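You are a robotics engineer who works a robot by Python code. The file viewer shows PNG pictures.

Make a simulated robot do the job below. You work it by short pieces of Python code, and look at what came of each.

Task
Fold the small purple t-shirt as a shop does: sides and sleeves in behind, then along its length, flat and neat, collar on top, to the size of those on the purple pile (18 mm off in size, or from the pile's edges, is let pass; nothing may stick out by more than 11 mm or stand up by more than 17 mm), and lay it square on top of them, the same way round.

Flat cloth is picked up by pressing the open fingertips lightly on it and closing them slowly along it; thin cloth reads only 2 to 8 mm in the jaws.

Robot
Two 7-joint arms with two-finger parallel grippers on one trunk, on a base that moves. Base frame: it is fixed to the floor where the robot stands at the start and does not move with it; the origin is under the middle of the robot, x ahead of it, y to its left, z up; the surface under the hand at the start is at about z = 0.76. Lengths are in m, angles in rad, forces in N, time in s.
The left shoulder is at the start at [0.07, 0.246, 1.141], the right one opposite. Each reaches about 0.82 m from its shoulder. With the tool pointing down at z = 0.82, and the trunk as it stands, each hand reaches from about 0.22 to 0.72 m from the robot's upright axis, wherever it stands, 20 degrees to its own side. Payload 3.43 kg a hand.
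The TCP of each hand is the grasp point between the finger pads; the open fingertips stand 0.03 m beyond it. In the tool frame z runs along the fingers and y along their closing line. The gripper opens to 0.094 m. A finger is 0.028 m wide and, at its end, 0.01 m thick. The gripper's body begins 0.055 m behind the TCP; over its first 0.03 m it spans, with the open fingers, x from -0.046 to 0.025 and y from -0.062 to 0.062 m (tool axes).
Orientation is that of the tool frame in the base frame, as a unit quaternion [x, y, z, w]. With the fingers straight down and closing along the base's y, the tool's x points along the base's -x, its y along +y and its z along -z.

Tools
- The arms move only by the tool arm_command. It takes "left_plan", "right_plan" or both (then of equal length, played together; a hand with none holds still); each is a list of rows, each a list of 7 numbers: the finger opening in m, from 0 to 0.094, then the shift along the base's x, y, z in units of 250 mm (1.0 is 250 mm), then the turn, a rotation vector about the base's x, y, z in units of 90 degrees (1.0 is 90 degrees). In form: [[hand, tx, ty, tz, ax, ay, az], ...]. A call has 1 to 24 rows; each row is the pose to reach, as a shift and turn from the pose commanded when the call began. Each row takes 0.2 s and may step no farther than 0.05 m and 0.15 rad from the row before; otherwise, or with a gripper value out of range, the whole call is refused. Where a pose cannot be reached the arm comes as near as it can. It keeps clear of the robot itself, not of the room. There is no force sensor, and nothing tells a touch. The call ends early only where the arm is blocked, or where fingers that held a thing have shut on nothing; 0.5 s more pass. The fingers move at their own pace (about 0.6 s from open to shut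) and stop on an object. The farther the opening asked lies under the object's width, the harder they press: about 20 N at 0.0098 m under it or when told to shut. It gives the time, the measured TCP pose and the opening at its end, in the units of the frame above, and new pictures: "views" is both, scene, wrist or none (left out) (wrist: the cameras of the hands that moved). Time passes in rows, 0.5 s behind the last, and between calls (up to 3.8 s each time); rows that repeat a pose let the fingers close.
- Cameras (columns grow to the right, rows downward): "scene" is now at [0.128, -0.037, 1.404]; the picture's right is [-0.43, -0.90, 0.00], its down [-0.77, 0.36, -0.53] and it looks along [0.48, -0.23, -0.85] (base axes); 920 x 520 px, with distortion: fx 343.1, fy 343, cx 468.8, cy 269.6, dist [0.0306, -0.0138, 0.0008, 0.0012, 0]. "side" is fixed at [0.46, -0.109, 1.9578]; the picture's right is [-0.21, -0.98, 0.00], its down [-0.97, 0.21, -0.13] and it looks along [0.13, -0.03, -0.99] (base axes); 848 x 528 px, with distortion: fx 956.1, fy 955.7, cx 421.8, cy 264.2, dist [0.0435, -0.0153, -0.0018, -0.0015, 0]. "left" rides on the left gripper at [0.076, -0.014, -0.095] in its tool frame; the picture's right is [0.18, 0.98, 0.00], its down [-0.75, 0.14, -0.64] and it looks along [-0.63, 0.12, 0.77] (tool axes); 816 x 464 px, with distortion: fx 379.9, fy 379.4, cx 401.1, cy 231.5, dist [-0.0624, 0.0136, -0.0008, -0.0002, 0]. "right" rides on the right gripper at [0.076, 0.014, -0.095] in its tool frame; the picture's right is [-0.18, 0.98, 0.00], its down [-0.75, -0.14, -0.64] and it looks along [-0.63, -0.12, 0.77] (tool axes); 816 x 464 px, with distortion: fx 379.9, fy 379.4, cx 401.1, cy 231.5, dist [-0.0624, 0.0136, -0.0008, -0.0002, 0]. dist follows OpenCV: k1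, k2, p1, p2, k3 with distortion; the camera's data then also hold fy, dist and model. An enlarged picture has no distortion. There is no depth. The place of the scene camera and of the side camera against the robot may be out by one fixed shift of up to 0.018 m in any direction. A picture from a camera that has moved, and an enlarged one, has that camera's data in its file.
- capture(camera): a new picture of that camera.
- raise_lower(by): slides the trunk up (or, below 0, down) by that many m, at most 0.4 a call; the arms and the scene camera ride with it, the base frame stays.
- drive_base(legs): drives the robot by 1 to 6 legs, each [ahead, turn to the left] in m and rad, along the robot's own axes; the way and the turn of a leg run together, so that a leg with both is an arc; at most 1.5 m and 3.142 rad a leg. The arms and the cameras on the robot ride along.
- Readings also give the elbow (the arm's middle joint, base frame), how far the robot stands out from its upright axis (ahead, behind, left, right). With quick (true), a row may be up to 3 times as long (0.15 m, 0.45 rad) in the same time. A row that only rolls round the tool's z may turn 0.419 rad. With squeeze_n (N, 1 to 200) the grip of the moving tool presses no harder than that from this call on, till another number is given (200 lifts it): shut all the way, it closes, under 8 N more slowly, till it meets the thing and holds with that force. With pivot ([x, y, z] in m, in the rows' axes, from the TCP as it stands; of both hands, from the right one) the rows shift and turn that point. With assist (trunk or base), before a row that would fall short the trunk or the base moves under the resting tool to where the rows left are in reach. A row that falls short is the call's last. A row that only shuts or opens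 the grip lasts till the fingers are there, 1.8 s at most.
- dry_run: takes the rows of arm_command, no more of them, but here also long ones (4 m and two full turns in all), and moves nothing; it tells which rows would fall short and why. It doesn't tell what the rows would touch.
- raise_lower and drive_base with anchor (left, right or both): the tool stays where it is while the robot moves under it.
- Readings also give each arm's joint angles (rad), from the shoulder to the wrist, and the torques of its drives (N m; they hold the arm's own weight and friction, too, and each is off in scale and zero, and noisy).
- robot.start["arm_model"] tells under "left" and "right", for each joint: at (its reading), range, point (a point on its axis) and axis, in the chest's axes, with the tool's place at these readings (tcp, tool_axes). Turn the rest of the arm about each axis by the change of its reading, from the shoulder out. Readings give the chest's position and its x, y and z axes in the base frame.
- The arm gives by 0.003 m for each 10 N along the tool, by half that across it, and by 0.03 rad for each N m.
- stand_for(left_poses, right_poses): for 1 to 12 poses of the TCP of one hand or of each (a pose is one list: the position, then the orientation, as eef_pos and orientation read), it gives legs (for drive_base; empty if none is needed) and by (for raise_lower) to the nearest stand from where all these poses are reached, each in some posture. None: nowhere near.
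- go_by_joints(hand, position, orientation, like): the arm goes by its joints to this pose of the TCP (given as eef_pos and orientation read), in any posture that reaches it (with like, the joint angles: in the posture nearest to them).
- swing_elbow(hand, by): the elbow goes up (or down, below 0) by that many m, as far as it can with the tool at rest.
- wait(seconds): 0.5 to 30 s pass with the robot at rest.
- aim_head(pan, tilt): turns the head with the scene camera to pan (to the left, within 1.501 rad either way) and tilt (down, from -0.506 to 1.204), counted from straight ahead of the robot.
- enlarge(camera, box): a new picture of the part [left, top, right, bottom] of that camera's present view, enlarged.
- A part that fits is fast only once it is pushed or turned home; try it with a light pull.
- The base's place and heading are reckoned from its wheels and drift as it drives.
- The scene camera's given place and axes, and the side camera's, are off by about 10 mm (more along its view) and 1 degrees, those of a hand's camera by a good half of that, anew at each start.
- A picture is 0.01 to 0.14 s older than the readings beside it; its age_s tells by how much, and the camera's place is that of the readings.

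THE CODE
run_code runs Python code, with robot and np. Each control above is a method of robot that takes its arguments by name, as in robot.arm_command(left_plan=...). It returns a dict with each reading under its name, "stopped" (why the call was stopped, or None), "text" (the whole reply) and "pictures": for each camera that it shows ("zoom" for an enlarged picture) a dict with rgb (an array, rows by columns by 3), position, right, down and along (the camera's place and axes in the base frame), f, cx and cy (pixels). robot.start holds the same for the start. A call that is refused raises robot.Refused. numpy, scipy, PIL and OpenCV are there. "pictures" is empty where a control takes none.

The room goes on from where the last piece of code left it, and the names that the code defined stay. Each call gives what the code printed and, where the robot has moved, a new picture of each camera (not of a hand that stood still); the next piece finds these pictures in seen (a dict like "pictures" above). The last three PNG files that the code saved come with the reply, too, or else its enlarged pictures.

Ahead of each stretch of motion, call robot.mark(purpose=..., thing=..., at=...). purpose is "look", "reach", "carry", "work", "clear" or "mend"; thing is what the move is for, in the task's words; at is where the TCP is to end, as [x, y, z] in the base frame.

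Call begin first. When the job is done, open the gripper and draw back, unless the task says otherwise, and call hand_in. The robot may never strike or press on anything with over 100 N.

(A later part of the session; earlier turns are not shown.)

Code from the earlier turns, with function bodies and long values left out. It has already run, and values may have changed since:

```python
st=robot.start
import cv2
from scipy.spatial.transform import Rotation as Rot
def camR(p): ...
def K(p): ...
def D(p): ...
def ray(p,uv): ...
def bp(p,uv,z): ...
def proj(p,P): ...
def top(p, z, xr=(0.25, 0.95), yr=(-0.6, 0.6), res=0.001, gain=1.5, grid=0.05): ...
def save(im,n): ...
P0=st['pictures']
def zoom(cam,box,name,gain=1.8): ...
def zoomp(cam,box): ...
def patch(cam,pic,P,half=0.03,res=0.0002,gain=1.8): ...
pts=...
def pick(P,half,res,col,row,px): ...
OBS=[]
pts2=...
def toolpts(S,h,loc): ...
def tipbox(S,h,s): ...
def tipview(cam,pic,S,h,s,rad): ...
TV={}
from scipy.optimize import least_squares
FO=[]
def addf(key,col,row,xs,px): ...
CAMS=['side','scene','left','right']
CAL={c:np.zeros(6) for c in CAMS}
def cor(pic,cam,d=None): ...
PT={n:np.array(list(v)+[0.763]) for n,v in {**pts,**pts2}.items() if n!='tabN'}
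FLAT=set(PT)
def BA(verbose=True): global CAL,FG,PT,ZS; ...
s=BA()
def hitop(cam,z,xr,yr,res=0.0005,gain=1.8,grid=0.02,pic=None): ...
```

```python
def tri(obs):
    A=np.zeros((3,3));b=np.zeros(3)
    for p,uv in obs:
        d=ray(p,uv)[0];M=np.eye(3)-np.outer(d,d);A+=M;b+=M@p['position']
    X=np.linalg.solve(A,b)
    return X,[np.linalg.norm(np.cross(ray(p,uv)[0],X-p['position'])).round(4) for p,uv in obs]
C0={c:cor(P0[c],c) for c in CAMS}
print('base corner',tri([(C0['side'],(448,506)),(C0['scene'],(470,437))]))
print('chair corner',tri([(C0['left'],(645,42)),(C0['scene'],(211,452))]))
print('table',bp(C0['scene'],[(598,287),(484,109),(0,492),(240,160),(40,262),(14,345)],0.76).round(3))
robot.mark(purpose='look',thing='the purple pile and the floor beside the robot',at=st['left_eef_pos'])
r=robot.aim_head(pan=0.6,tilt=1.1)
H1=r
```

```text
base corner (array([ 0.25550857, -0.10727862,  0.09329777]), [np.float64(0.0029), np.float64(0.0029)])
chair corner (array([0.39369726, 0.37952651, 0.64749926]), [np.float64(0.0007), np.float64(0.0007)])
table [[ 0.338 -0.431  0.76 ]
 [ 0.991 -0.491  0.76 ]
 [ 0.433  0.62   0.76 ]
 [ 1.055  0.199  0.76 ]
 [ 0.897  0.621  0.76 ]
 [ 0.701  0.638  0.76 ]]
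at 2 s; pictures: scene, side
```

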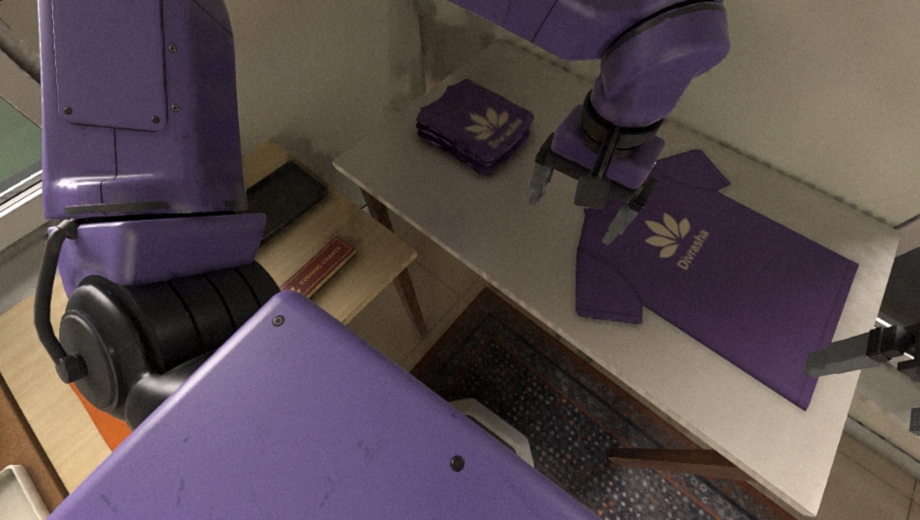

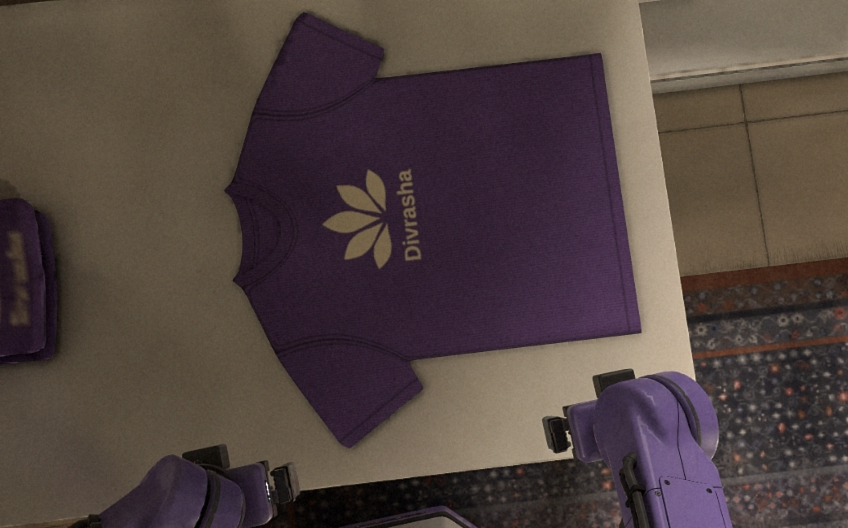

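```python
S1=H1['pictures']['scene']
print({k:v for k,v in S1.items() if k!='rgb'})
save(hitop('scene',0.818,(0.56,0.88),(0.26,0.62),res=0.0004,gain=2.3,pic=S1),'p_scene.png')
allp=['hemN','hemF','pitN','slvN','tipN','petal','pitF','slvF','tipF','colN']
ims=[patch('scene',S1,PT[n],half=0.03,res=0.00025,gain=1.6) for n in allp]
save(np.vstack([np.hstack(ims[:5]),np.hstack(ims[5:])]),'cal.png')
PTsnap={n:PT[n].copy() for n in allp}
zoom('scene',[400,60,560,190],'z1.png',2.5);
```

```text
{'position': array([0.1145, 0.0441, 1.3969]), 'right': array([ 5.655e-01, -8.248e-01, -1.000e-04]), 'down': array([-0.7353, -0.5041, -0.4529]), 'along': array([ 0.3735,  0.2562, -0.8916]), 'f': 343.1, 'cx': 468.8, 'cy': 269.6, 'fy': 343.0, 'dist': array([ 0.0306, -0.0138,  0.0008,  0.0012,  0.    ]), 'model': 'radial', 'age_s': 0.017}
at 2 s; pictures: p_scene.png, cal.png, z1.png
```

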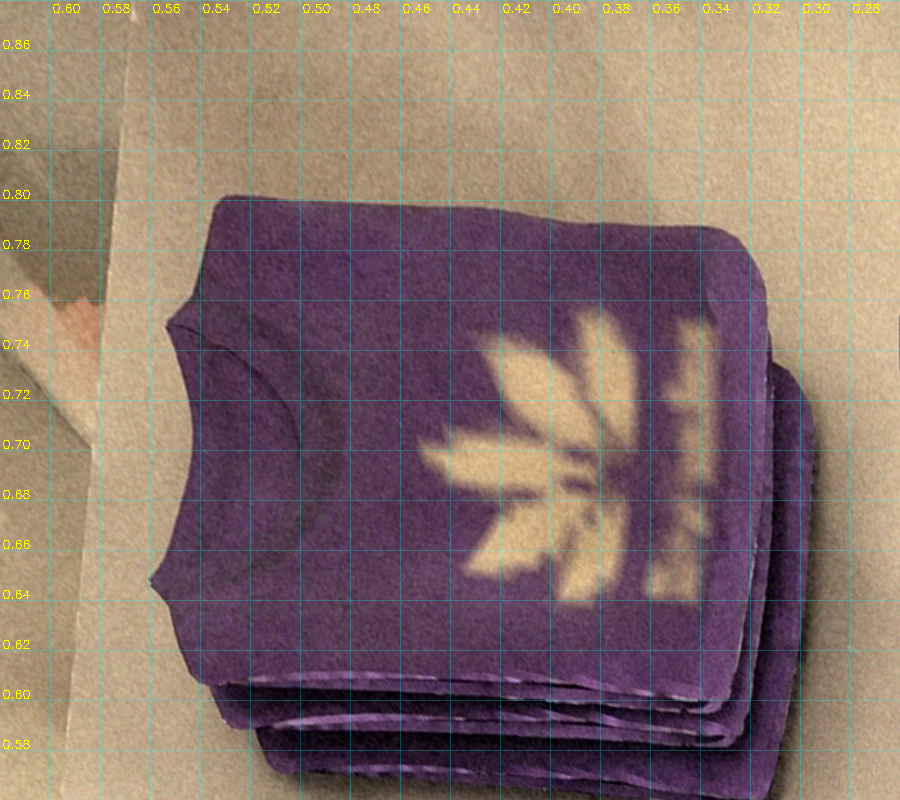

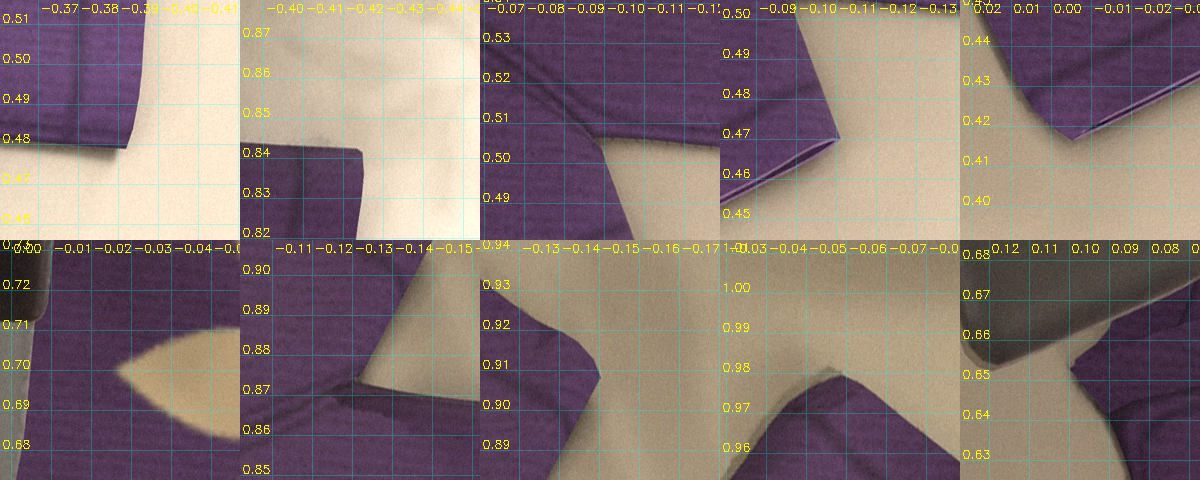

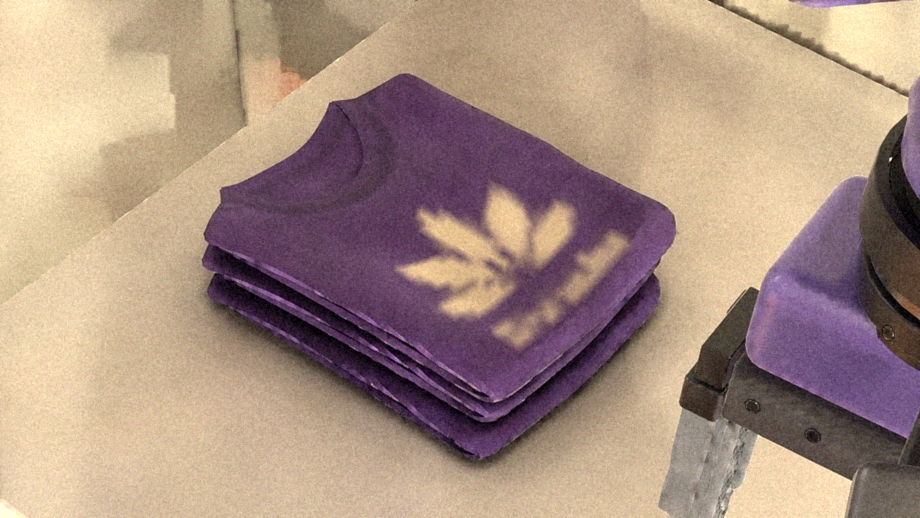

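```python
px1={'hemN':(126,149),'hemF':(362,150),'pitN':(598,138),'slvN':(840,138),'tipN':(1074,140),'petal':(114,370),'pitF':(357,380),'slvF':(600,377),'tipF':(840,374),'colN':(1070,367)}
for i,n in enumerate(allp):
    Q=pick(PTsnap[n],0.03,0.00025,i%5,i//5,px1[n])
    OBS.append(('scene',S1,n,proj(cor(S1,'scene'),Q)[0]))
def addtop(cam,pic,z,d,x1=0.88,y1=0.62,res=0.0004):
    for n,px in d.items():
        Q=np.array([x1-px[1]*res,y1-px[0]*res,z])
        OBS.append((cam,pic,n,proj(cor(pic,cam),Q)[0]))
        if n not in PT: PT[n]=Q
addtop('side',P0['side'],0.805,{'pD':(712,583),'pa':(728,299)})
addtop('scene',P0['scene'],0.805,{'pD':(700,549),'pcN':(139,527),'pcF':(155,265)})
addtop('left',P0['left'],0.805,{'pa':(711,260),'pcN':(132,532)})
addtop('scene',S1,0.818,{'pD':(700,601),'pa':(715,320),'pcN':(150,581),'pcF':(166,326)})
CAL={c:np.r_[CAL[c],0,0,0] for c in CAMS}
def cor(pic,cam,d=None):
    d=CAL[cam] if d is None else d
    R=camR(pic);q=dict(pic)
    R2=Rot.from_rotvec(d[:3]).as_matrix()@R
    q['position']=np.array(pic['position'])+d[3:6]@R+d[6:9]
    q['right'],q['down'],q['along']=R2
    return q
def BA(verbose=True):
    global CAL,PT,ZS,FG
    pn=list(PT);N=36
    x0=np.r_[np.concatenate([CAL[c] for c in CAMS]),[0.763,0.048,0.03,0.0135],np.concatenate([PT[n] for n in pn])]
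    def un(x):
        return {c:x[9*i:9*i+9] for i,c in enumerate(CAMS)},x[N],x[N+1:N+4],{n:x[N+4+3*i:N+7+3*i] for i,n in enumerate(pn)}
    def f(x):
        cal,zs,fg,P=un(x);r=[]
        for cam,pic,n,uv in OBS:
            q=cor(pic,cam,cal[cam]);dist=np.linalg.norm(P[n]-q['position'])
            r+=list((proj(q,P[n])[0]-uv)/pic['f']*dist/0.0007)
        for cam,pic,S,h,s,xs,uv in FO:
            q=cor(pic,cam,cal[cam]);Q=toolpts(S,h,[xs*fg[2],s*(fg[0]-0.047+S[h+'_width']/2),fg[1]]);dist=np.linalg.norm(Q-q['position'])
            r+=list((proj(q,Q)[0]-uv)/pic['f']*dist/(0.0005 if cam==h else 0.001))
        for c in CAMS:
            if c in('side','scene'): r+=list(cal[c][:3]/0.012)+list(cal[c][3:6]/np.array([0.007,0.007,0.012]))+list(cal[c][6:]/0.007)
            else: r+=list(cal[c][:3]/0.007)+list(cal[c][3:6]/np.array([0.003,0.003,0.006]))+list(cal[c][6:]/0.0005)
        r+=[(zs-0.764)/0.006,(fg[0]-0.047)/0.002,(fg[1]-0.03)/0.001,(fg[2]-0.014)/0.001]
        for n in pn:
            if n in FLAT: r.append((P[n][2]-zs)/0.001)
        return np.array(r)
    s=least_squares(f,x0,x_scale=0.01,loss='soft_l1',f_scale=2)
    CAL,ZS,FG,PT=un(s.x)
    cov=np.linalg.pinv(s.jac.T@s.jac)
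    if verbose:
        print('cost',s.cost,len(s.fun),'zs',ZS,np.sqrt(cov[N,N]),'fg',FG)
        for c in CAMS: print(c,np.degrees(CAL[c][:3]).round(2),(CAL[c][3:]*1000).round(1))
        for i,n in enumerate(pn): print(n,PT[n].round(4),np.sqrt(np.diag(cov)[N+4+3*i:N+7+3*i]).round(4))
    return s
s=BA()
save(top(cor(S1,'scene'),0.65,(-0.4,0.7),(-0.2,0.9),0.0015,1.6,0.1),'f1.png')
save(top(cor(S1,'scene'),0.0,(-0.2,1.2),(-0.7,0.9),0.002,1.8,0.1),'f2.png')
save(top(cor(P0['scene'],'scene'),0.0,(-0.4,1.0),(-0.9,0.7),0.002,1.8,0.1),'f3.png')
```

```text
cost 98.6230257444106 179 zs 0.7642603315536418 0.002294495873358673 fg [0.04816894 0.02974611 0.01386361]
side [-0.01  1.02  0.06] [ 7.8 -8.2 -1.6  5.8 -9.9  1.5]
scene [-0.14 -0.14  0.43] [-0.6  2.3 10.4  5.4  5.3 -4.5]
left [-0.38 -0.33  0.06] [-1.5 -0.7  7.6  0.  -0.  -0. ]
right [ 0.64  0.08 -0.87] [-2.4  2.   9.1  0.1 -0.1 -0. ]
hemN [ 0.4862 -0.3898  0.7642] [0.0016 0.0014 0.0024]
hemF [ 0.8492 -0.4217  0.7636] [0.0028 0.0017 0.0025]
pitN [ 0.5115 -0.0982  0.7637] [0.0014 0.0005 0.0023]
slvN [ 0.4754 -0.1103  0.765 ] [0.0013 0.0005 0.0022]
colN [0.6567 0.0988 0.7648] [0.002  0.0008 0.0025]
petal [ 0.7034 -0.0258  0.7647] [0.0021 0.0007 0.0024]
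tipN [ 0.4219 -0.0064  0.7647] [0.0012 0.0005 0.0024]
colF [0.7718 0.0887 0.764 ] [0.0024 0.001  0.0024]
pitF [ 0.8794 -0.1302  0.763 ] [0.0028 0.001  0.0025]
slvF [ 0.9131 -0.1487  0.7646] [0.0029 0.0011 0.0024]
tipF [ 0.984  -0.0567  0.7644] [0.0032 0.0011 0.0024]
pD [0.6467 0.3334 0.8199] [0.0022 0.0018 0.0027]
pa [0.7596 0.3278 0.8191] [0.0025 0.0018 0.0024]
pcN [0.6632 0.5623 0.8111] [0.0034 0.0041 0.0038]
pcF [0.8095 0.5953 0.7724] [0.0092 0.0079 0.0084]
at 2 s; pictures: f1.png, f2.png, f3.png
```

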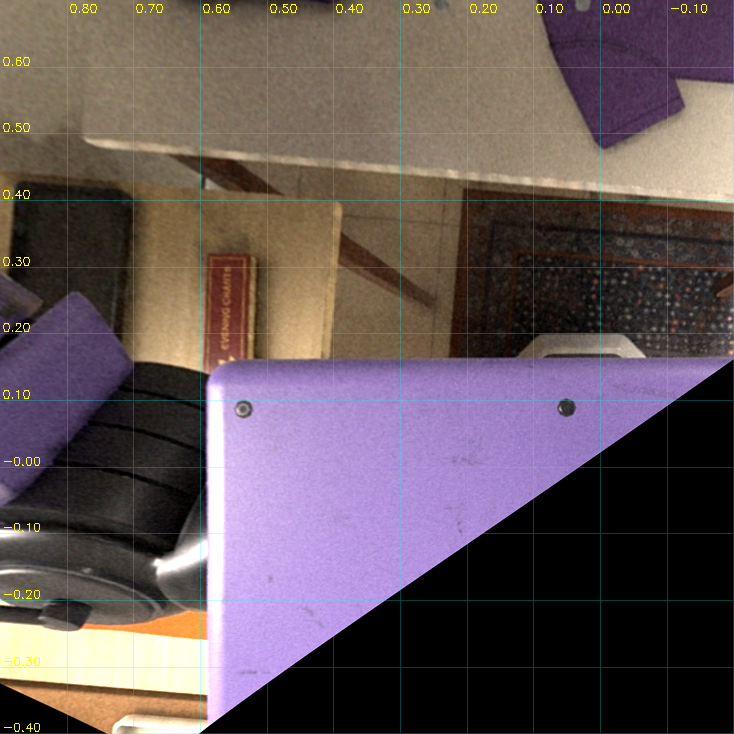

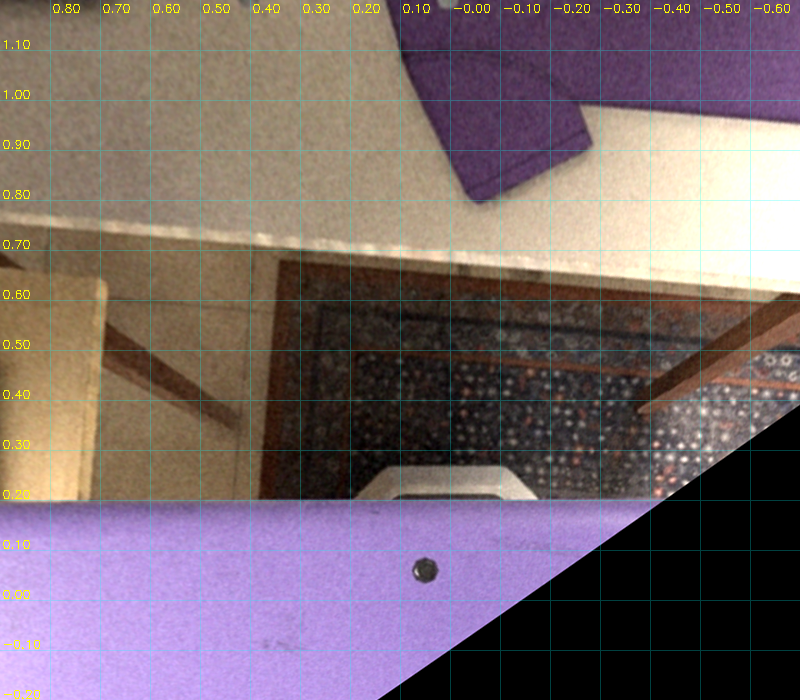

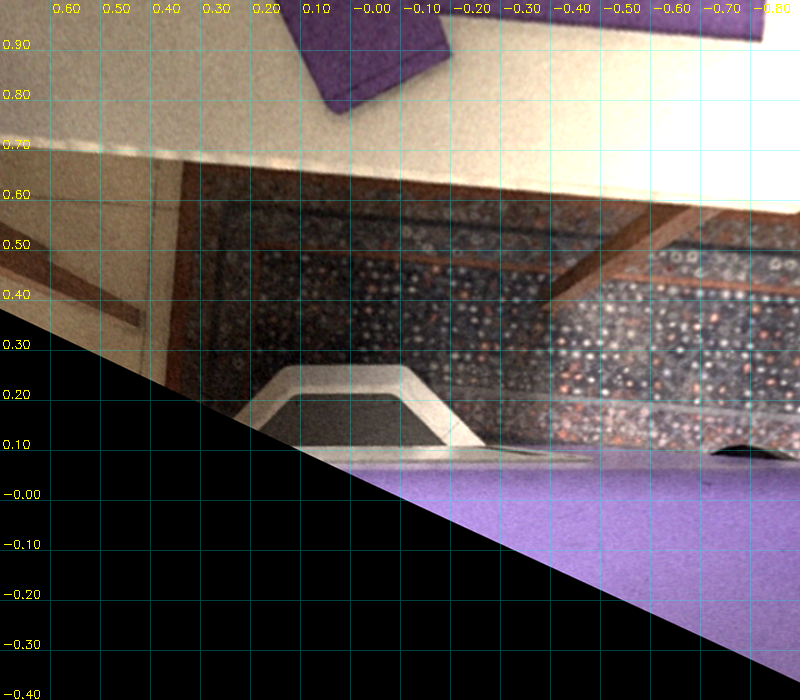

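```python
for i,(cam,pic,n,uv) in enumerate(OBS):
    print(cam,pic is S1,n,(s.fun[2*i:2*i+2]*0.7).round(1))
print(s.fun[2*len(OBS):].round(1))
print(H1['text'])
```

```text
side False hemN [0.6 0.6]
side False hemF [0.1 0.7]
side False pitN [ 0. -0.]
side False slvN [ 0.3 -0.6]
side False colN [ 0.2 -0.2]
side False petal [-0.2 -0.3]
scene False hemN [ 1.3 -0.6]
scene False hemF [0.4 0.8]
scene False pitN [-0.2 -1.4]
scene False slvN [-0.5 -1. ]
scene False petal [-0.3 -0.9]
left False hemF [ 0.3 -0.5]
left False pitN [-0.6  0.1]
left False slvN [-0.3 -0.2]
left False colN [0.2 1.4]
left False petal [-0.3  0.1]
right False hemN [-0.  -0.1]
right False pitN [0.3 0.1]
right False slvN [-0.1  0.1]
right False colN [-0.1  0.1]
side False tipN [ 1.  -0.4]
side False colF [0.1 0.1]
side False pitF [-1.5  0.7]
side False slvF [-0.6 -0.1]
side False tipF [ 0.6 -0. ]
scene False tipN [-1.3 -0.7]
scene False pitF [ 1.2 -0.5]
scene False slvF [1.1 0.3]
scene False tipF [0.2 0.1]
left False tipN [-0.  -0.1]
left False colF [0.  0.2]
scene True hemN [-0.5 -0.9]
scene True hemF [ 0.8 -2.5]
scene True pitN [-1.2  0.9]
scene True slvN [-1.9  0.8]
scene True tipN [-1.  1.]
scene True petal [-0.6  1.7]
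scene True pitF [ 0.2 -0.4]
scene True slvF [-0.1 -0.3]
scene True tipF [-0.5 -0.5]
scene True colN [-0.6  1.7]
side False pD [-0.  -0.3]
side False pa [-0.8 -0. ]
scene False pD [-1.   0.7]
scene False pcN [-0.9  0.7]
scene False pcF [0.3 0.8]
left False pa [ 1.1 -0.2]
left False pcN [-0.4 -0.1]
scene True pD [5.5 0.8]
scene True pa [6.2 0.7]
scene True pcN [4.9 0.3]
scene True pcF [ 0.3 -1.5]
[ 0.4 -0.2  0.2  0.2  0.1 -0.3 -0.5  0.1 -0.   0.1  0.1  0.2 -0.3 -0.4
  0.9 -0.2 -0.6 -0.4  0.2 -0.5  0.2  0.1 -0.7 -0.3 -0.   1.5  0.1  1.1
 -1.2 -0.1  0.8 -1.4  0.2 -0.2 -0.2  0.6 -0.1  0.3  0.9  0.8  0.8 -0.6
 -1.  -0.8  0.2 -0.5 -0.2  1.3  0.  -0.1 -0.1  1.6  0.2 -2.2 -0.8  0.7
  1.5  0.1 -0.1 -0.   0.   0.6 -0.3 -0.1 -0.1 -0.7 -0.5  0.7  0.6  0.5
  0.5 -0.2 -1.3  0.3  0.2]
time_s: 1.7
left_eef_pos: [0.4165, 0.0826, 1.0465]
left_orientation: [0.0, 1.0, 0.0, 0.001]
left_width: 0.094
left_joint angles: [2.368, 0.525, 1.014, 1.981, 1.74, 1.496, -2.414]
left_joint torques: [12.62, 1.7, 6.38, -4.28, -0.04, -0.06, 0.23]
left_elbow: [0.265, 0.37, 1.318]
right_eef_pos: [0.4071, -0.2788, 1.0193]
right_orientation: [0.0, 1.0, 0.0, -0.001]
right_width: 0.094
right_joint angles: [2.948, -0.089, -0.136, 2.176, 0.403, -0.925, 0.016]
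right_joint torques: [9.22, 0.17, -0.92, -5.69, 0.03, -0.1, -0.03]
right_elbow: [0.154, -0.224, 1.419]
trunk travel left (down, up): [-0.721, 0.119]
robot x, y, heading: [-0.0024, 0.0002, -0.001]
stands out: [0.48, 0.27, 0.44, 0.34]
chest position: [0.0001, 0.0, 1.1457]
chest axes: [[1.0, 0.0, -0.0001], [0.0, 1.0, 0.0], [0.0001, 0.0, 1.0]]
head pan, tilt: [0.6, 1.101]
at 2 s; pictures: none, as the robot has not moved
```

```python
for i,n in enumerate(allp):
    Q=pick(PTsnap[n],0.03,0.00025,i%5,i//5,px1[n])
    k=31+i; assert OBS[k][2]==n and OBS[k][1] is S1
    OBS[k]=('scene',S1,n,proj(S1,Q)[0])
PT['pcF']=np.array([0.76,0.55,0.815])
s=BA()
print(np.abs(s.fun).max())
save(hitop('scene',0.815,(0.56,0.88),(0.26,0.62),res=0.0004,gain=2.3,pic=S1),'p_scene.png')
save(hitop('side',0.815,(0.56,0.88),(0.26,0.62),res=0.0004,gain=2.3),'p_side.png')
```

```text
cost 22.60976552255346 179 zs 0.7626541201122681 0.0022707152511659856 fg [0.0478927  0.02967901 0.01371801]
side [-0.48  0.28  0.09] [ 1.  -2.8  0.6  2.5 -1.6  0.1]
scene [-0.07 -0.58  0.43] [-6.5  8.7  5.1 12.5  0.3 -4.9]
left [-0.56 -0.11  0.04] [-1.  -0.4  8.6  0.  -0.  -0. ]
right [ 0.45  0.28 -0.71] [-1.8  2.3 10.1  0.1 -0.1 -0. ]
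hemN [ 0.486  -0.3909  0.7625] [0.0015 0.0014 0.0024]
hemF [ 0.8494 -0.4247  0.7629] [0.0027 0.0016 0.0024]
pitN [ 0.5109 -0.0993  0.762 ] [0.0013 0.0005 0.0022]
slvN [ 0.4748 -0.1113  0.7635] [0.0012 0.0005 0.0022]
colN [0.6554 0.0969 0.7625] [0.0019 0.0008 0.0024]
petal [ 0.7026 -0.0273  0.763 ] [0.002  0.0007 0.0024]
tipN [ 0.4215 -0.0075  0.7626] [0.0011 0.0005 0.0024]
colF [0.7707 0.0867 0.7627] [0.0023 0.001  0.0024]
pitF [ 0.8789 -0.1322  0.7614] [0.0027 0.001  0.0024]
slvF [ 0.9127 -0.1507  0.7632] [0.0028 0.001  0.0024]
tipF [ 0.9833 -0.0591  0.7627] [0.0031 0.0011 0.0024]
pD [0.6444 0.3285 0.8212] [0.0021 0.0016 0.0025]
pa [0.7566 0.3225 0.8204] [0.0024 0.0016 0.0024]
pcN [0.6597 0.5538 0.8132] [0.0027 0.003  0.0031]
pcF [0.7661 0.5504 0.8101] [0.0073 0.0064 0.0067]
1.8276746523238268
at 2 s; pictures: p_scene.png, p_side.png
```

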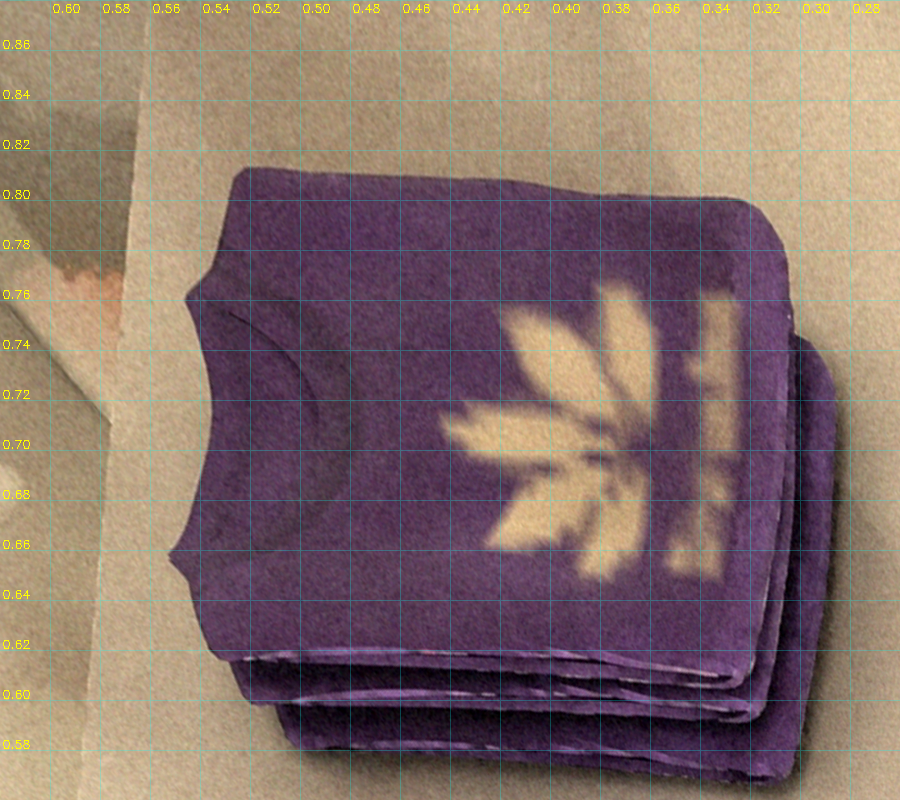

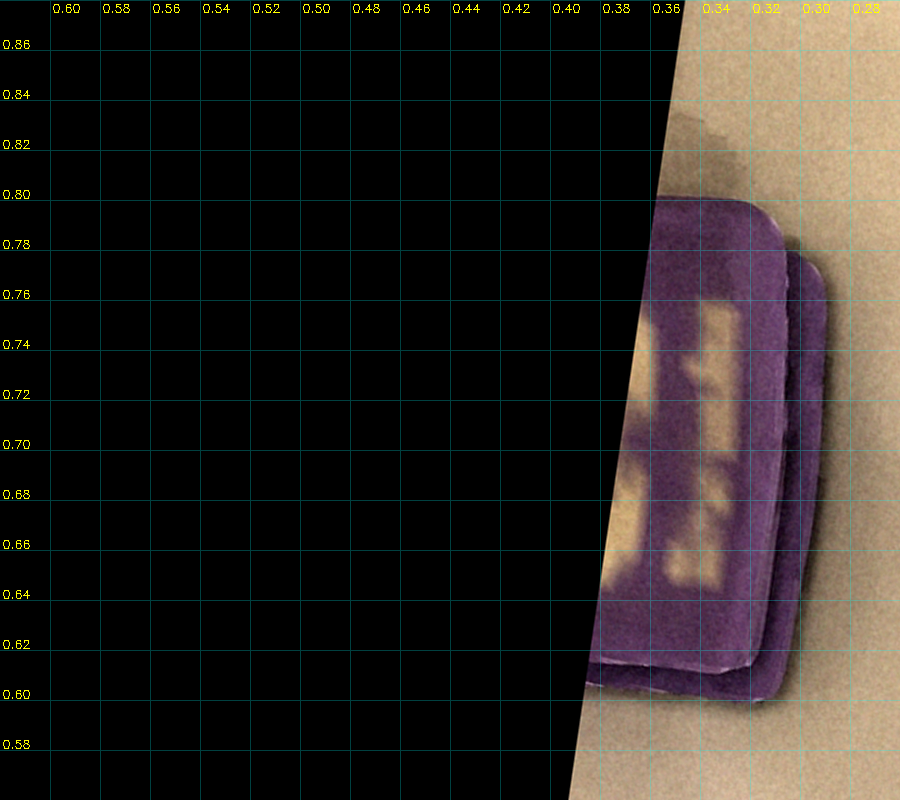

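```python
AM=st['arm_model']
def rod(a,t):
    a=np.array(a,float);a=a/np.linalg.norm(a)
    Kx=np.array([[0,-a[2],a[1]],[a[2],0,-a[0]],[-a[1],a[0],0]])
    return np.eye(3)+np.sin(t)*Kx+(1-np.cos(t))*Kx@Kx
AMn={h:{k:np.array(v,float) for k,v in AM[h].items()} for h in AM}
def fk(h,q):
    m=AMn[h];R=np.eye(3);t=np.zeros(3);pts_=[];axs=[]
    for i in range(7):
        pts_.append(R@m['point'][i]+t);axs.append(R@m['axis'][i])
        Ri=rod(m['axis'][i],q[i]-m['at'][i]);ti=m['point'][i]-Ri@m['point'][i]
        t=R@ti+t;R=R@Ri
    return R@m['tcp']+t,R@m['tool_axes'].T,np.array(pts_),np.array(axs)
for h in('left','right'):
    p,R,P,A=fk(h,np.zeros(7));print(h,p.round(3),R.round(2),P.round(3),A.round(2),sep='\n')
print(fk('left',st['right_joint angles'])[:2])
t=robot.dry_run(left_plan=[[0.06,(0.45-0.4165)/0.25,(0.05-0.0826)/0.25,(0.80-1.0465)/0.25,0,0,-1.05]],right_plan=[[0.06,(0.41-0.407)/0.25,(-0.38+0.2788)/0.25,(0.80-1.019)/0.25,0,0,0.95]])
print(t)
```

```text
left
[ 0.07   0.246 -0.819]
[[-1.  0.  0.]
 [ 0.  1. -0.]
 [-0. -0. -1.]]
[[ 0.07   0.177 -0.005]
 [ 0.07   0.246 -0.005]
 [ 0.07   0.246 -0.092]
 [ 0.04   0.246 -0.294]
 [ 0.07   0.246 -0.401]
 [ 0.07   0.246 -0.629]
 [ 0.07   0.246 -0.684]]
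[[ 0.   -1.    0.  ]
 [ 1.    0.    0.  ]
 [-0.    0.    1.  ]
 [ 0.    1.    0.  ]
 [-0.   -0.    1.  ]
 [-0.   -0.87  0.5 ]
 [-0.    0.    1.  ]]
right
[ 0.07  -0.246 -0.819]
[[-1.  0.  0.]
 [ 0.  1.  0.]
 [-0.  0. -1.]]
[[ 0.07  -0.177 -0.005]
 [ 0.07  -0.246 -0.005]
 [ 0.07  -0.246 -0.092]
 [ 0.04  -0.246 -0.294]
 [ 0.07  -0.246 -0.401]
 [ 0.07  -0.246 -0.629]
 [ 0.07  -0.246 -0.684]]
[[ 0.   -1.    0.  ]
 [-1.    0.   -0.  ]
 [ 0.    0.   -1.  ]
 [ 0.    1.    0.  ]
 [ 0.    0.   -1.  ]
 [ 0.   -0.87 -0.5 ]
 [ 0.    0.   -1.  ]]
(array([ 0.40689997,  0.27867847, -0.13147013]), array([[-1.00000204e+00,  2.22586284e-04, -3.59413146e-04],
       [ 2.21134149e-04,  1.00000034e+00, -4.09834938e-04],
       [ 3.58922470e-04, -4.10914184e-04, -1.00000217e+00]]))
{'stopped': None, 'text': 'left hand would fall short: row 1 (row 1: joint 7 at its end (1 is at the shoulder); short by 0.129 m and 0.855 rad; another posture of the arm reaches the last pose; with assist the robot looks for a place from which the rows are in reach)', 'left hand would fall short': 'row 1 (row 1: joint 7 at its end (1 is at the shoulder); short by 0.129 m and 0.855 rad; another posture of the arm reaches the last pose; with assist the robot looks for a place from which the rows are in reach)', 'pictures': {}}
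at 2 s; pictures: scene, side
```

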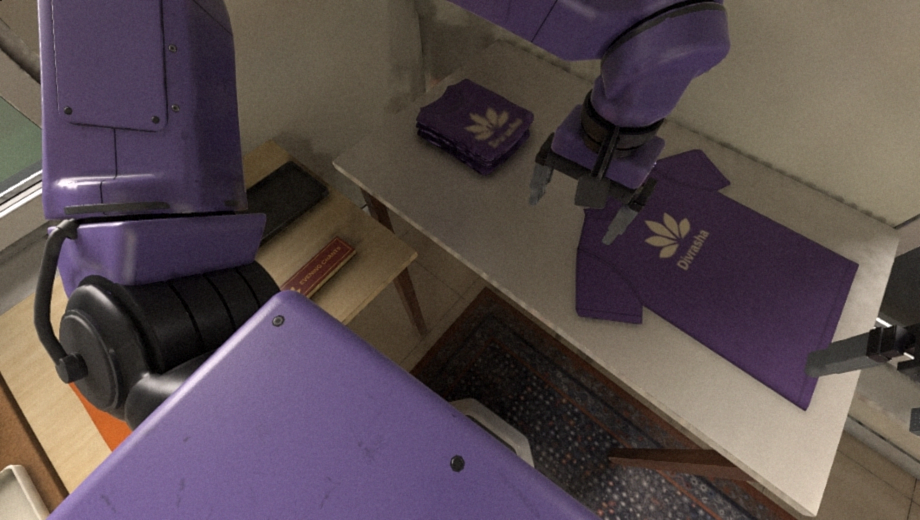

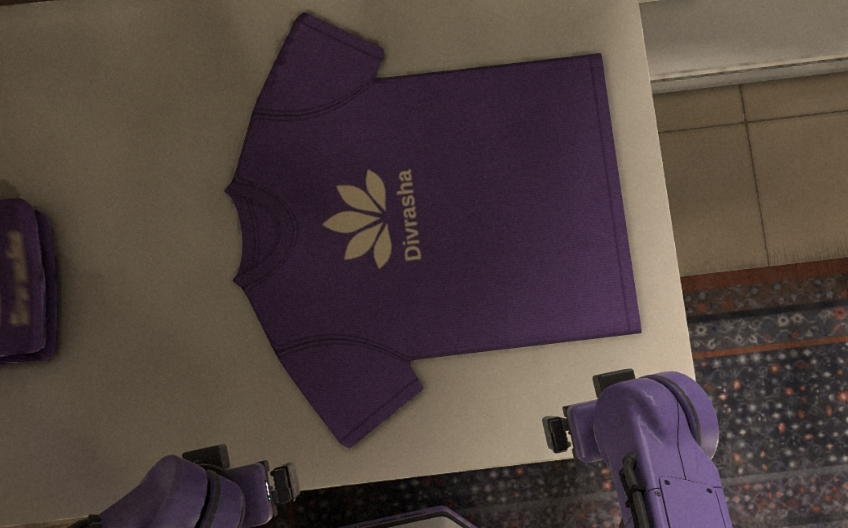

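```python
RNG=AMn['right']['range']
SH=np.array([0.0699,-0.2463,-0.0049]);a_=np.array([-0.03,0,-0.289]);b_=np.array([0.03,0,-0.335])
la,lb=np.linalg.norm(a_),np.linalg.norm(b_);R0=np.diag([-1.,1,-1]);MY=np.diag([1.,-1,1]);A6=np.array([0,-0.866,-0.5])
off4=np.arctan2(0.03,0.289)+np.arctan2(0.03,0.335)
def wrap(x): return (x+np.pi)%(2*np.pi)-np.pi
def ik(h,p,R,psis):
    # chest frame; psi=0 elbow up, + = outwards
    if h=='left': p=MY@p;R=MY@R@MY
    W=p-0.19*R[:,2];v=W-SH;d=np.linalg.norm(v)
    c=(d*d-la*la-lb*lb)/(2*la*lb)
    if abs(c)>1: return []
    q4=np.arccos(c)+off4
    if q4>RNG[3][1]: return []
    Ry=rod([0,1,0],q4);wl=a_+Ry@b_;e1=wl/d;e2=a_-e1*(a_@e1);e2/=np.linalg.norm(e2);L=np.c_[e1,e2,np.cross(e1,e2)]
    n=v/d;up=np.array([0,0,1.])-n*n[2];up/=np.linalg.norm(up);out=np.cross(n,up)
    res=[]
    for ps in psis:
        f2=up*np.cos(ps)+out*np.sin(ps);Rs=np.c_[n,f2,np.cross(n,f2)]@L.T
        e=-Rot.from_matrix(Rs).as_euler('YXZ')
        Rw=(Rs@Ry).T@R@R0.T;c6=(Rw[2,2]-0.25)/0.75
        if abs(c6)>1: continue
        for e_ in(e,np.array([e[0]+np.pi,np.pi-e[1],e[2]+np.pi])):
            q1=(e_[0]+2)%(2*np.pi)-2;q2=wrap(e_[1]);q3=wrap(e_[2])
            for sg in(-1,1):
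                q6=sg*np.arccos(c6);R6=rod(A6,q6);z1=R6[:,2];z2=Rw[:,2]
                q5=wrap(-(np.arctan2(z2[1],z2[0])-np.arctan2(z1[1],z1[0])))
                R7=(rod([0,0,-1],q5)@R6).T@Rw;q7=-np.arctan2(R7[1,0],R7[0,0])
                q=np.array([q1,q2,q3,q4,q5,q6,q7]);mg=np.minimum(q-RNG[:,0],RNG[:,1]-q).min()
                if mg>0:
                    E=SH+Rs@a_;M=MY if h=='left' else np.eye(3)
                    res.append(dict(q=q,mg=mg,psi=ps,sg=sg,E=M@E,W=M@W,S=M@SH,d=d))
    return res
def Rtool(yaw,lean=(0,0,0)):
    # yaw from the start attitude, then a world rotation vector (deg)
    return Rot.from_rotvec(np.radians(lean)).as_matrix()@rod([0,0,1],np.radians(yaw))@R0
def tochest(B,p,R):
    x,y,th,cz=B;Rb=rod([0,0,1],np.radians(th))
    return Rb.T@(np.array(p)-[x,y,cz]),Rb.T@R
for h in('left','right'):
    p,R,_,_=fk(h,st[h+'_joint angles'])
    sol=ik(h,p,R,np.radians(np.arange(-90,120,2)))
    b=min(sol,key=lambda s_:np.abs(s_['q']-st[h+'_joint angles']).sum());print(b['q'].round(3),np.degrees(b['psi']),b['E'])
def segd(a,b,c,d,n=12):
    A=a+np.linspace(0,1,n)[:,None]*(b-a);Bq=c+np.linspace(0,1,n)[:,None]*(d-c)
    return np.linalg.norm(A[:,None]-Bq[None],axis=2).min()
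PS=np.radians(np.arange(-30,91,15))
def pair(B,pl,Rl,pr,Rr):
    a=tochest(B,pl,Rl);b=tochest(B,pr,Rr)
    L=[s_ for s_ in ik('left',*a,PS) if s_['sg']<0 and s_['mg']>0.05];Rr_=[s_ for s_ in ik('right',*b,PS) if s_['sg']<0 and s_['mg']>0.05]
    dl=np.linalg.norm(a[0]-0.19*a[1][:,2]-MY@SH);dr=np.linalg.norm(b[0]-0.19*b[1][:,2]-SH)
    best=(-1,None,None)
    for l in L:
        for r in Rr_:
            dd=min(segd(l['E'],l['W'],r['E'],r['W']),segd(l['E'],l['W'],r['S'],r['E'])-0.02,segd(l['S'],l['E'],r['E'],r['W'])-0.02)
            if dd>best[0]: best=(dd,l,r)
    return round(dl,3),round(dr,3),len(L),len(Rr_),round(best[0],3)
print('pick, right far')
for B in [(0.18,0,0,1.06),(0.18,0,15,1.06),(0.18,0,30,1.06),(0.18,0.1,0,1.06),(0.18,0.1,15,1.06),(0.12,0.05,15,1.06)]:
    for sh in[(0,0),(-0.1,0),(-0.1,0.12)]:
        s3=np.r_[sh,0]
        print(B,sh,pair(B,s3+[0.61,-0.15,0.79],Rtool(-5),s3+[0.77,-0.165,0.79],Rtool(-5)))
print('place, right far')
for B in [(0.18,0,45,1.14),(0.18,0,60,1.14),(0.2,0.05,45,1.14),(0.2,0.1,35,1.14),(0.2,0.1,50,1.14),(0.2,0.1,65,1.14)]:
    print(B,pair(B,[0.64,0.55,1.1],Rtool(-3,(45,0,0)),[0.795,0.54,1.1],Rtool(-3,(45,0,0))),pair(B,[0.625,0.31,0.845],Rtool(-3,(45,0,0)),[0.78,0.30,0.845],Rtool(-3,(45,0,0))))
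```

```text
[ 2.363  0.532  1.02   1.986  1.729  1.503 -2.412] 54.0 [0.26502708 0.37083764 0.17070409]
[ 2.954 -0.08  -0.132  2.179  0.389 -0.923  0.026] -6.000000000000001 [ 0.15293211 -0.22702493  0.27286814]
pick, right far
(0.18, 0, 0, 1.06) (0, 0) (np.float64(0.541), np.float64(0.532), 4, 8, np.float64(0.116))
(0.18, 0, 0, 1.06) (-0.1, 0) (np.float64(0.48), np.float64(0.434), 4, 8, np.float64(0.141))
(0.18, 0, 0, 1.06) (-0.1, 0.12) (np.float64(0.387), np.float64(0.472), 6, 7, np.float64(0.151))
(0.18, 0, 15, 1.06) (0, 0) (np.float64(0.593), np.float64(0.468), 0, 9, -1)
(0.18, 0, 15, 1.06) (-0.1, 0) (np.float64(0.526), np.float64(0.371), 0, 8, -1)
(0.18, 0, 15, 1.06) (-0.1, 0.12) (np.float64(0.44), np.float64(0.406), 5, 8, np.float64(0.157))
(0.18, 0, 30, 1.06) (0, 0) (np.float64(0.638), np.float64(0.413), 0, 8, -1)
(0.18, 0, 30, 1.06) (-0.1, 0) (np.float64(0.564), np.float64(0.316), 0, 7, -1)
(0.18, 0, 30, 1.06) (-0.1, 0.12) (np.float64(0.487), np.float64(0.342), 2, 9, np.float64(0.159))
(0.18, 0.1, 0, 1.06) (0, 0) (np.float64(0.618), np.float64(0.526), 0, 9, -1)
(0.18, 0.1, 0, 1.06) (-0.1, 0) (np.float64(0.565), np.float64(0.427), 0, 9, -1)
(0.18, 0.1, 0, 1.06) (-0.1, 0.12) (np.float64(0.464), np.float64(0.439), 4, 7, np.float64(0.143))
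(0.18, 0.1, 15, 1.06) (0, 0) (np.float64(0.666), np.float64(0.467), 0, 9, -1)
(0.18, 0.1, 15, 1.06) (-0.1, 0) (np.float64(0.607), np.float64(0.369), 0, 8, -1)
(0.18, 0.1, 15, 1.06) (-0.1, 0.12) (np.float64(0.511), np.float64(0.374), 1, 8, np.float64(0.15))
(0.12, 0.05, 15, 1.06) (0, 0) (np.float64(0.671), np.float64(0.524), 0, 9, -1)
(0.12, 0.05, 15, 1.06) (-0.1, 0) (np.float64(0.602), np.float64(0.425), 0, 9, -1)
(0.12, 0.05, 15, 1.06) (-0.1, 0.12) (np.float64(0.517), np.float64(0.443), 3, 8, np.float64(0.146))
place, right far
(0.18, 0, 45, 1.14) (np.float64(0.623), np.float64(0.667), 5, 0, -1) (np.float64(0.593), np.float64(0.5), 0, 9, -1)
(0.18, 0, 60, 1.14) (np.float64(0.686), np.float64(0.603), 0, 9, -1) (np.float64(0.643), np.float64(0.447), 0, 9, -1)
(0.2, 0.05, 45, 1.14) (np.float64(0.591), np.float64(0.615), 6, 9, np.float64(0.143)) (np.float64(0.58), np.float64(0.457), 0, 9, -1)
(0.2, 0.1, 35, 1.14) (np.float64(0.538), np.float64(0.621), 7, 8, np.float64(0.137)) (np.float64(0.558), np.float64(0.471), 2, 9, np.float64(0.151))
(0.2, 0.1, 50, 1.14) (np.float64(0.601), np.float64(0.556), 4, 9, np.float64(0.152)) (np.float64(0.605), np.float64(0.416), 0, 9, -1)
(0.2, 0.1, 65, 1.14) (np.float64(0.658), np.float64(0.497), 0, 10, -1) (np.float64(0.645), np.float64(0.378), 0, 10, -1)
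at 2 s; pictures: none, as the robot has not moved
```

```python
def pose(p,R): return [float(v) for v in np.r_[p,Rot.from_matrix(R).as_quat()]]
def endpose(legs,B=(0,0,0)):
    x,y,t=B
    for a,d in legs:
        if abs(d)<1e-6: x+=a*np.cos(t);y+=a*np.sin(t)
        else:
            r=a/d;x+=r*(np.sin(t+d)-np.sin(t));y-=r*(np.cos(t+d)-np.cos(t));t+=d
    return np.round([x,y,np.degrees(t)],3)
def sf(L,R):
    try:
        r=robot.stand_for(left_poses=L,right_poses=R);print(r['text'],endpose(r['legs']) if r.get('legs') else None)
    except Exception as e: print('err',e)
Rl=Rtool(-3,(45,0,0))
sf([pose([0.64,0.55,1.1],Rl),pose([0.625,0.31,0.845],Rl)],[pose([0.795,0.54,1.1],Rl),pose([0.78,0.30,0.845],Rl)])
sf([pose([0.795,0.54,1.1],Rl),pose([0.78,0.30,0.845],Rl)],[pose([0.64,0.55,1.1],Rl),pose([0.625,0.31,0.845],Rl)])
for x in (0.8,0.85,0.9,0.95,1.0):
    sf([pose([x,0.2,0.80],Rtool(-95))],[pose([x-0.04,-0.3,0.80],Rtool(85))])
```

```text
legs: [[0.0, 0.588], [0.2704, 0.0], [0.0, -0.065]]
by: 0.0 [ 0.225  0.15  29.966]
legs: None
by: None None
legs: [[0.3, 0.0]]
by: 0.0 [0.3 0.  0. ]
legs: [[0.0, -0.244], [0.3092, 0.0], [0.0, 0.244]]
by: 0.0 [ 0.3   -0.075  0.   ]
legs: [[0.375, 0.0]]
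by: 0.0 [0.375 0.    0.   ]
legs: [[0.375, 0.0]]
by: -0.1 [0.375 0.    0.   ]
legs: [[0.375, 0.0]]
by: -0.1 [0.375 0.    0.   ]
at 2 s; pictures: scene, side
```

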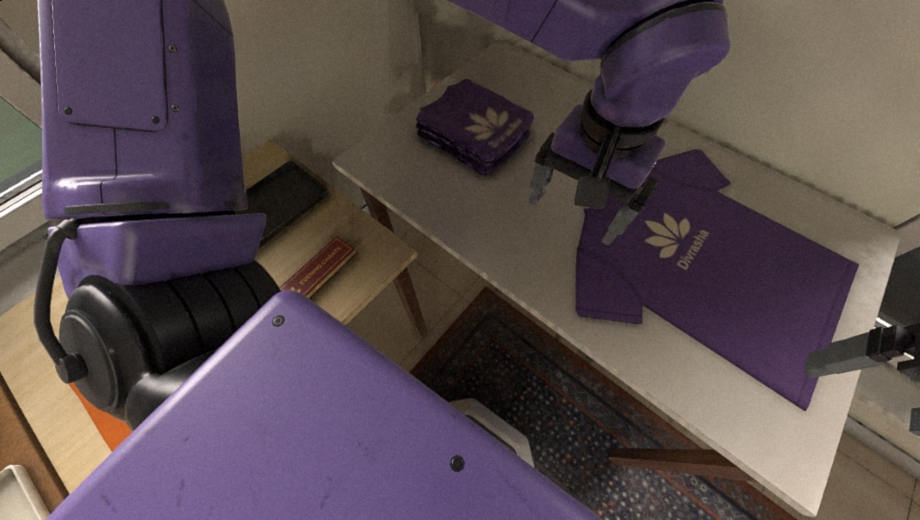

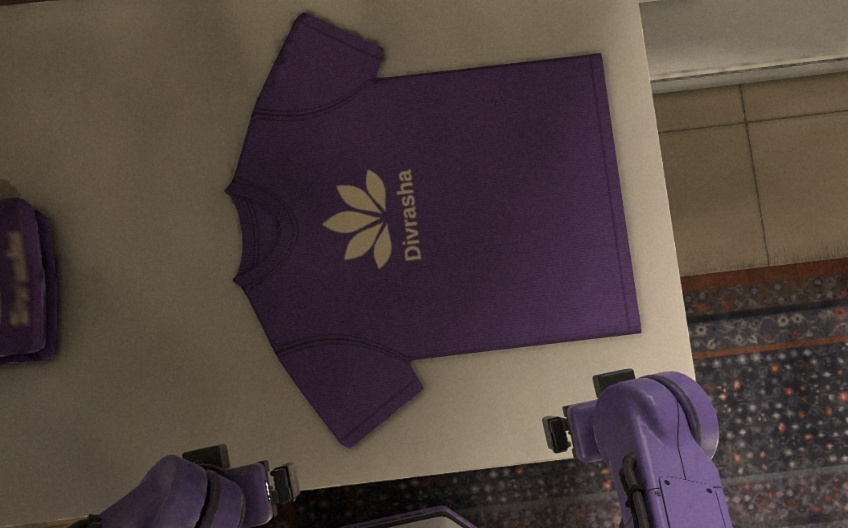

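```python
for x in (1.03,1.06,1.1,1.2):
    sf([pose([x,0.2,0.80],Rtool(-95))],[pose([x-0.04,-0.3,0.80],Rtool(85))])
print('high')
for x in (0.9,1.0,1.1):
    sf([pose([x,0.2,1.0],Rtool(-95))],[pose([x-0.04,-0.3,1.0],Rtool(85))])
print('left')
for y in (0.6,0.7,0.8,0.9):
    sf([pose([0.6,y+0.1,1.0],Rtool(0))],[pose([0.7,y-0.1,1.0],Rtool(0))])
print('back')
for x in (-0.9,-1.1,-1.3):
    sf([pose([x,-0.2,1.0],Rtool(180))],[pose([x,0.2,1.0],Rtool(180))])
pz=zoomp('scene',[380,340,700,520]);save(np.clip(pz['rgb']*1.8,0,255).astype(np.uint8),'z1.png')
save(np.clip(cv2.resize(P0['scene']['rgb'][330:520,380:800],None,fx=2.5,fy=2.5,interpolation=cv2.INTER_CUBIC)*1.8,0,255).astype(np.uint8),'z2.png')
```

```text
legs: [[0.375, 0.0]]
by: -0.1 [0.375 0.    0.   ]
legs: None
by: None None
legs: None
by: None None
legs: None
by: None None
high
legs: [[0.375, 0.0]]
by: 0.0 [0.375 0.    0.   ]
legs: [[0.375, 0.0]]
by: 0.0 [0.375 0.    0.   ]
legs: None
by: None None
left
legs: None
by: None None
legs: None
by: None None
legs: None
by: None None
legs: None
by: None None
back
legs: [[-1.125, 0.0]]
by: 0.0 [-1.125  0.     0.   ]
legs: [[-0.9, 0.0], [0.0, 1.571]]
by: 0.1 [-0.9    0.    90.012]
legs: [[-1.125, 0.0], [0.0, 1.571]]
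by: 0.1 [-1.125  0.    90.012]
at 2 s; pictures: scene, side, z1.png, z2.png
```

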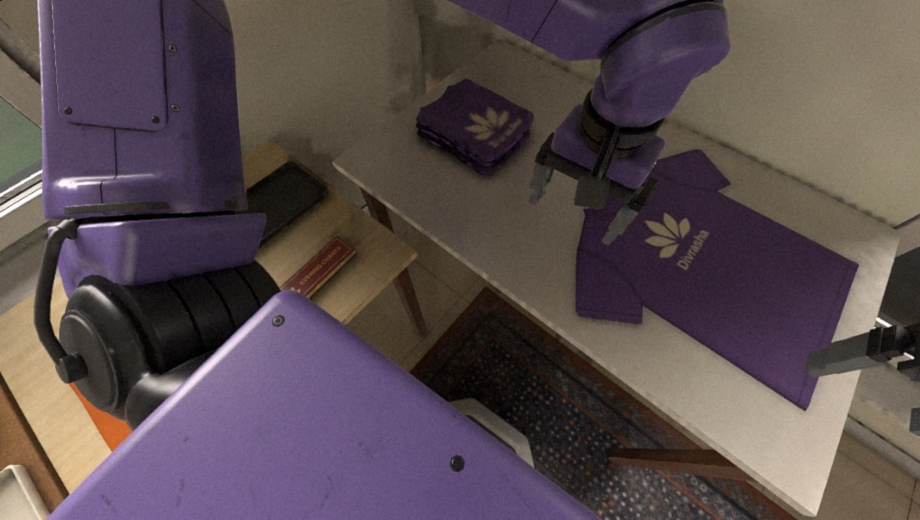

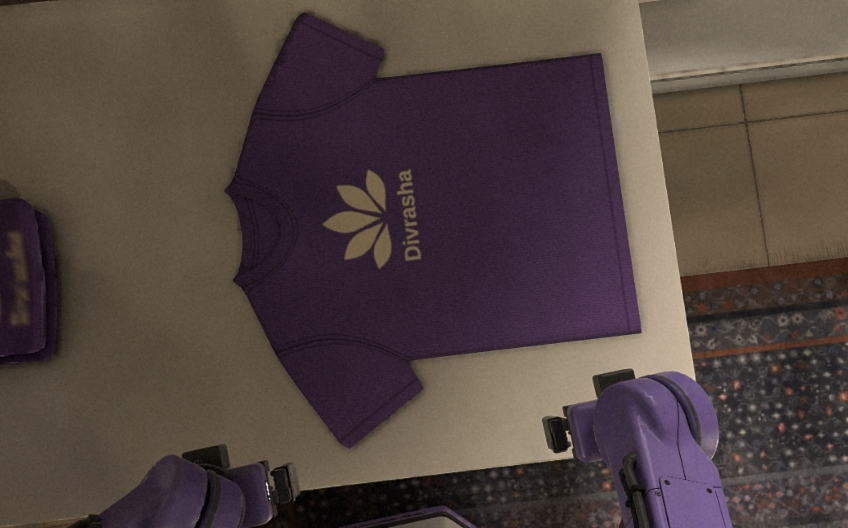

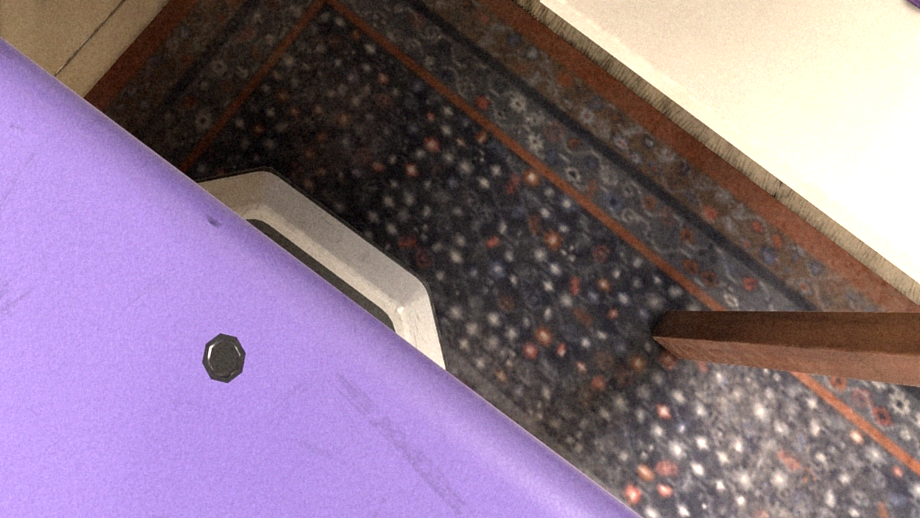

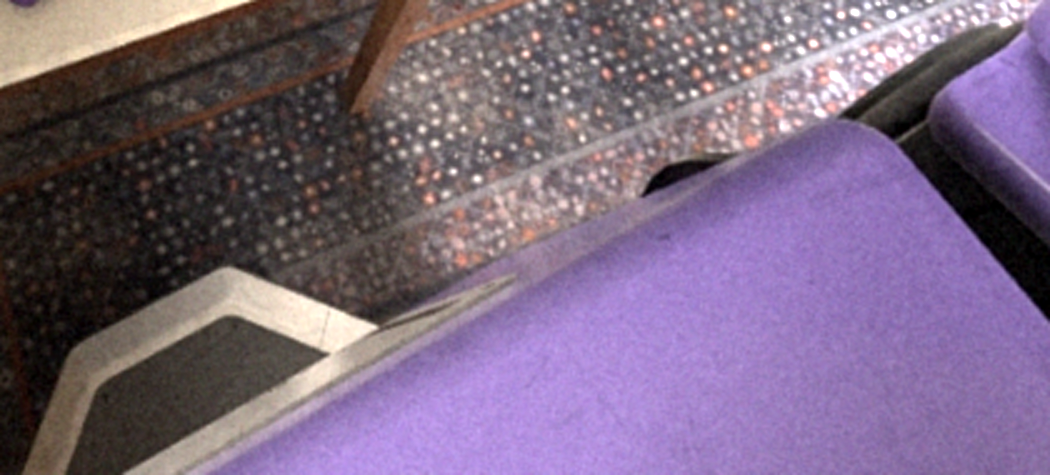

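```python
import time
def Rz_along(d):
    d=np.array(d,float);d/=np.linalg.norm(d);x=np.array([0,0,1.])-d*d[2]
    if np.linalg.norm(x)<0.1: x=np.array([1.,0,0])
    x/=np.linalg.norm(x);return np.c_[x,np.cross(d,x),d]
def pin(x,y,th,by=0):
    Rb=rod([0,0,1],np.radians(th));o=np.array([x,y,1.1457+by]);out=[]
    for sgn in(1,-1):
        S=np.array([0.07,0.246*sgn,-0.005]);ps=[]
        for d in([1,0,0],[0,sgn,0],[-0.8,0.6*sgn,0],[0.2,0.3*sgn,1],[0.2,0.3*sgn,-1]):
            d=np.array(d,float);d/=np.linalg.norm(d)
            ps.append(pose(o+Rb@(S+0.795*d),Rb@Rz_along(d)))
        out.append(ps)
    r=robot.stand_for(left_poses=out[0],right_poses=out[1])
    return None if r.get('legs') is None else (endpose(r['legs']).tolist(),r['by'])
t0=time.time()
for a in [(0.225,0,0,0),(0.3,0,0,0),(0.375,0,0,0),(0.45,0,0,0),(0.375,0,0,-0.2),(0.375,0,0,-0.3),(0.3,0,0,-0.3),(0.3,0,30,0),(0.375,0,30,0),(0.3,0,15,0),(0.3,0,45,0),(0.3,0,60,0),(0.3,0.075,30,0),(0.3,0.15,30,0),(0.375,0.075,30,0)]:
    print(a,pin(*a),round(time.time()-t0,1))
    if time.time()-t0>100: break
```

```text
(0.225, 0, 0, 0) None 0.1
(0.3, 0, 0, 0) None 0.3
(0.375, 0, 0, 0) None 0.4
(0.45, 0, 0, 0) None 0.5
(0.375, 0, 0, -0.2) None 0.6
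(0.375, 0, 0, -0.3) None 0.8
(0.3, 0, 0, -0.3) None 0.9
(0.3, 0, 30, 0) None 1.0
(0.375, 0, 30, 0) None 1.1
(0.3, 0, 15, 0) None 1.3
(0.3, 0, 45, 0) None 1.4
(0.3, 0, 60, 0) None 1.5
(0.3, 0.075, 30, 0) None 1.6
(0.3, 0.15, 30, 0) None 1.8
(0.375, 0.075, 30, 0) None 1.9
at 2 s; pictures: scene, side
```

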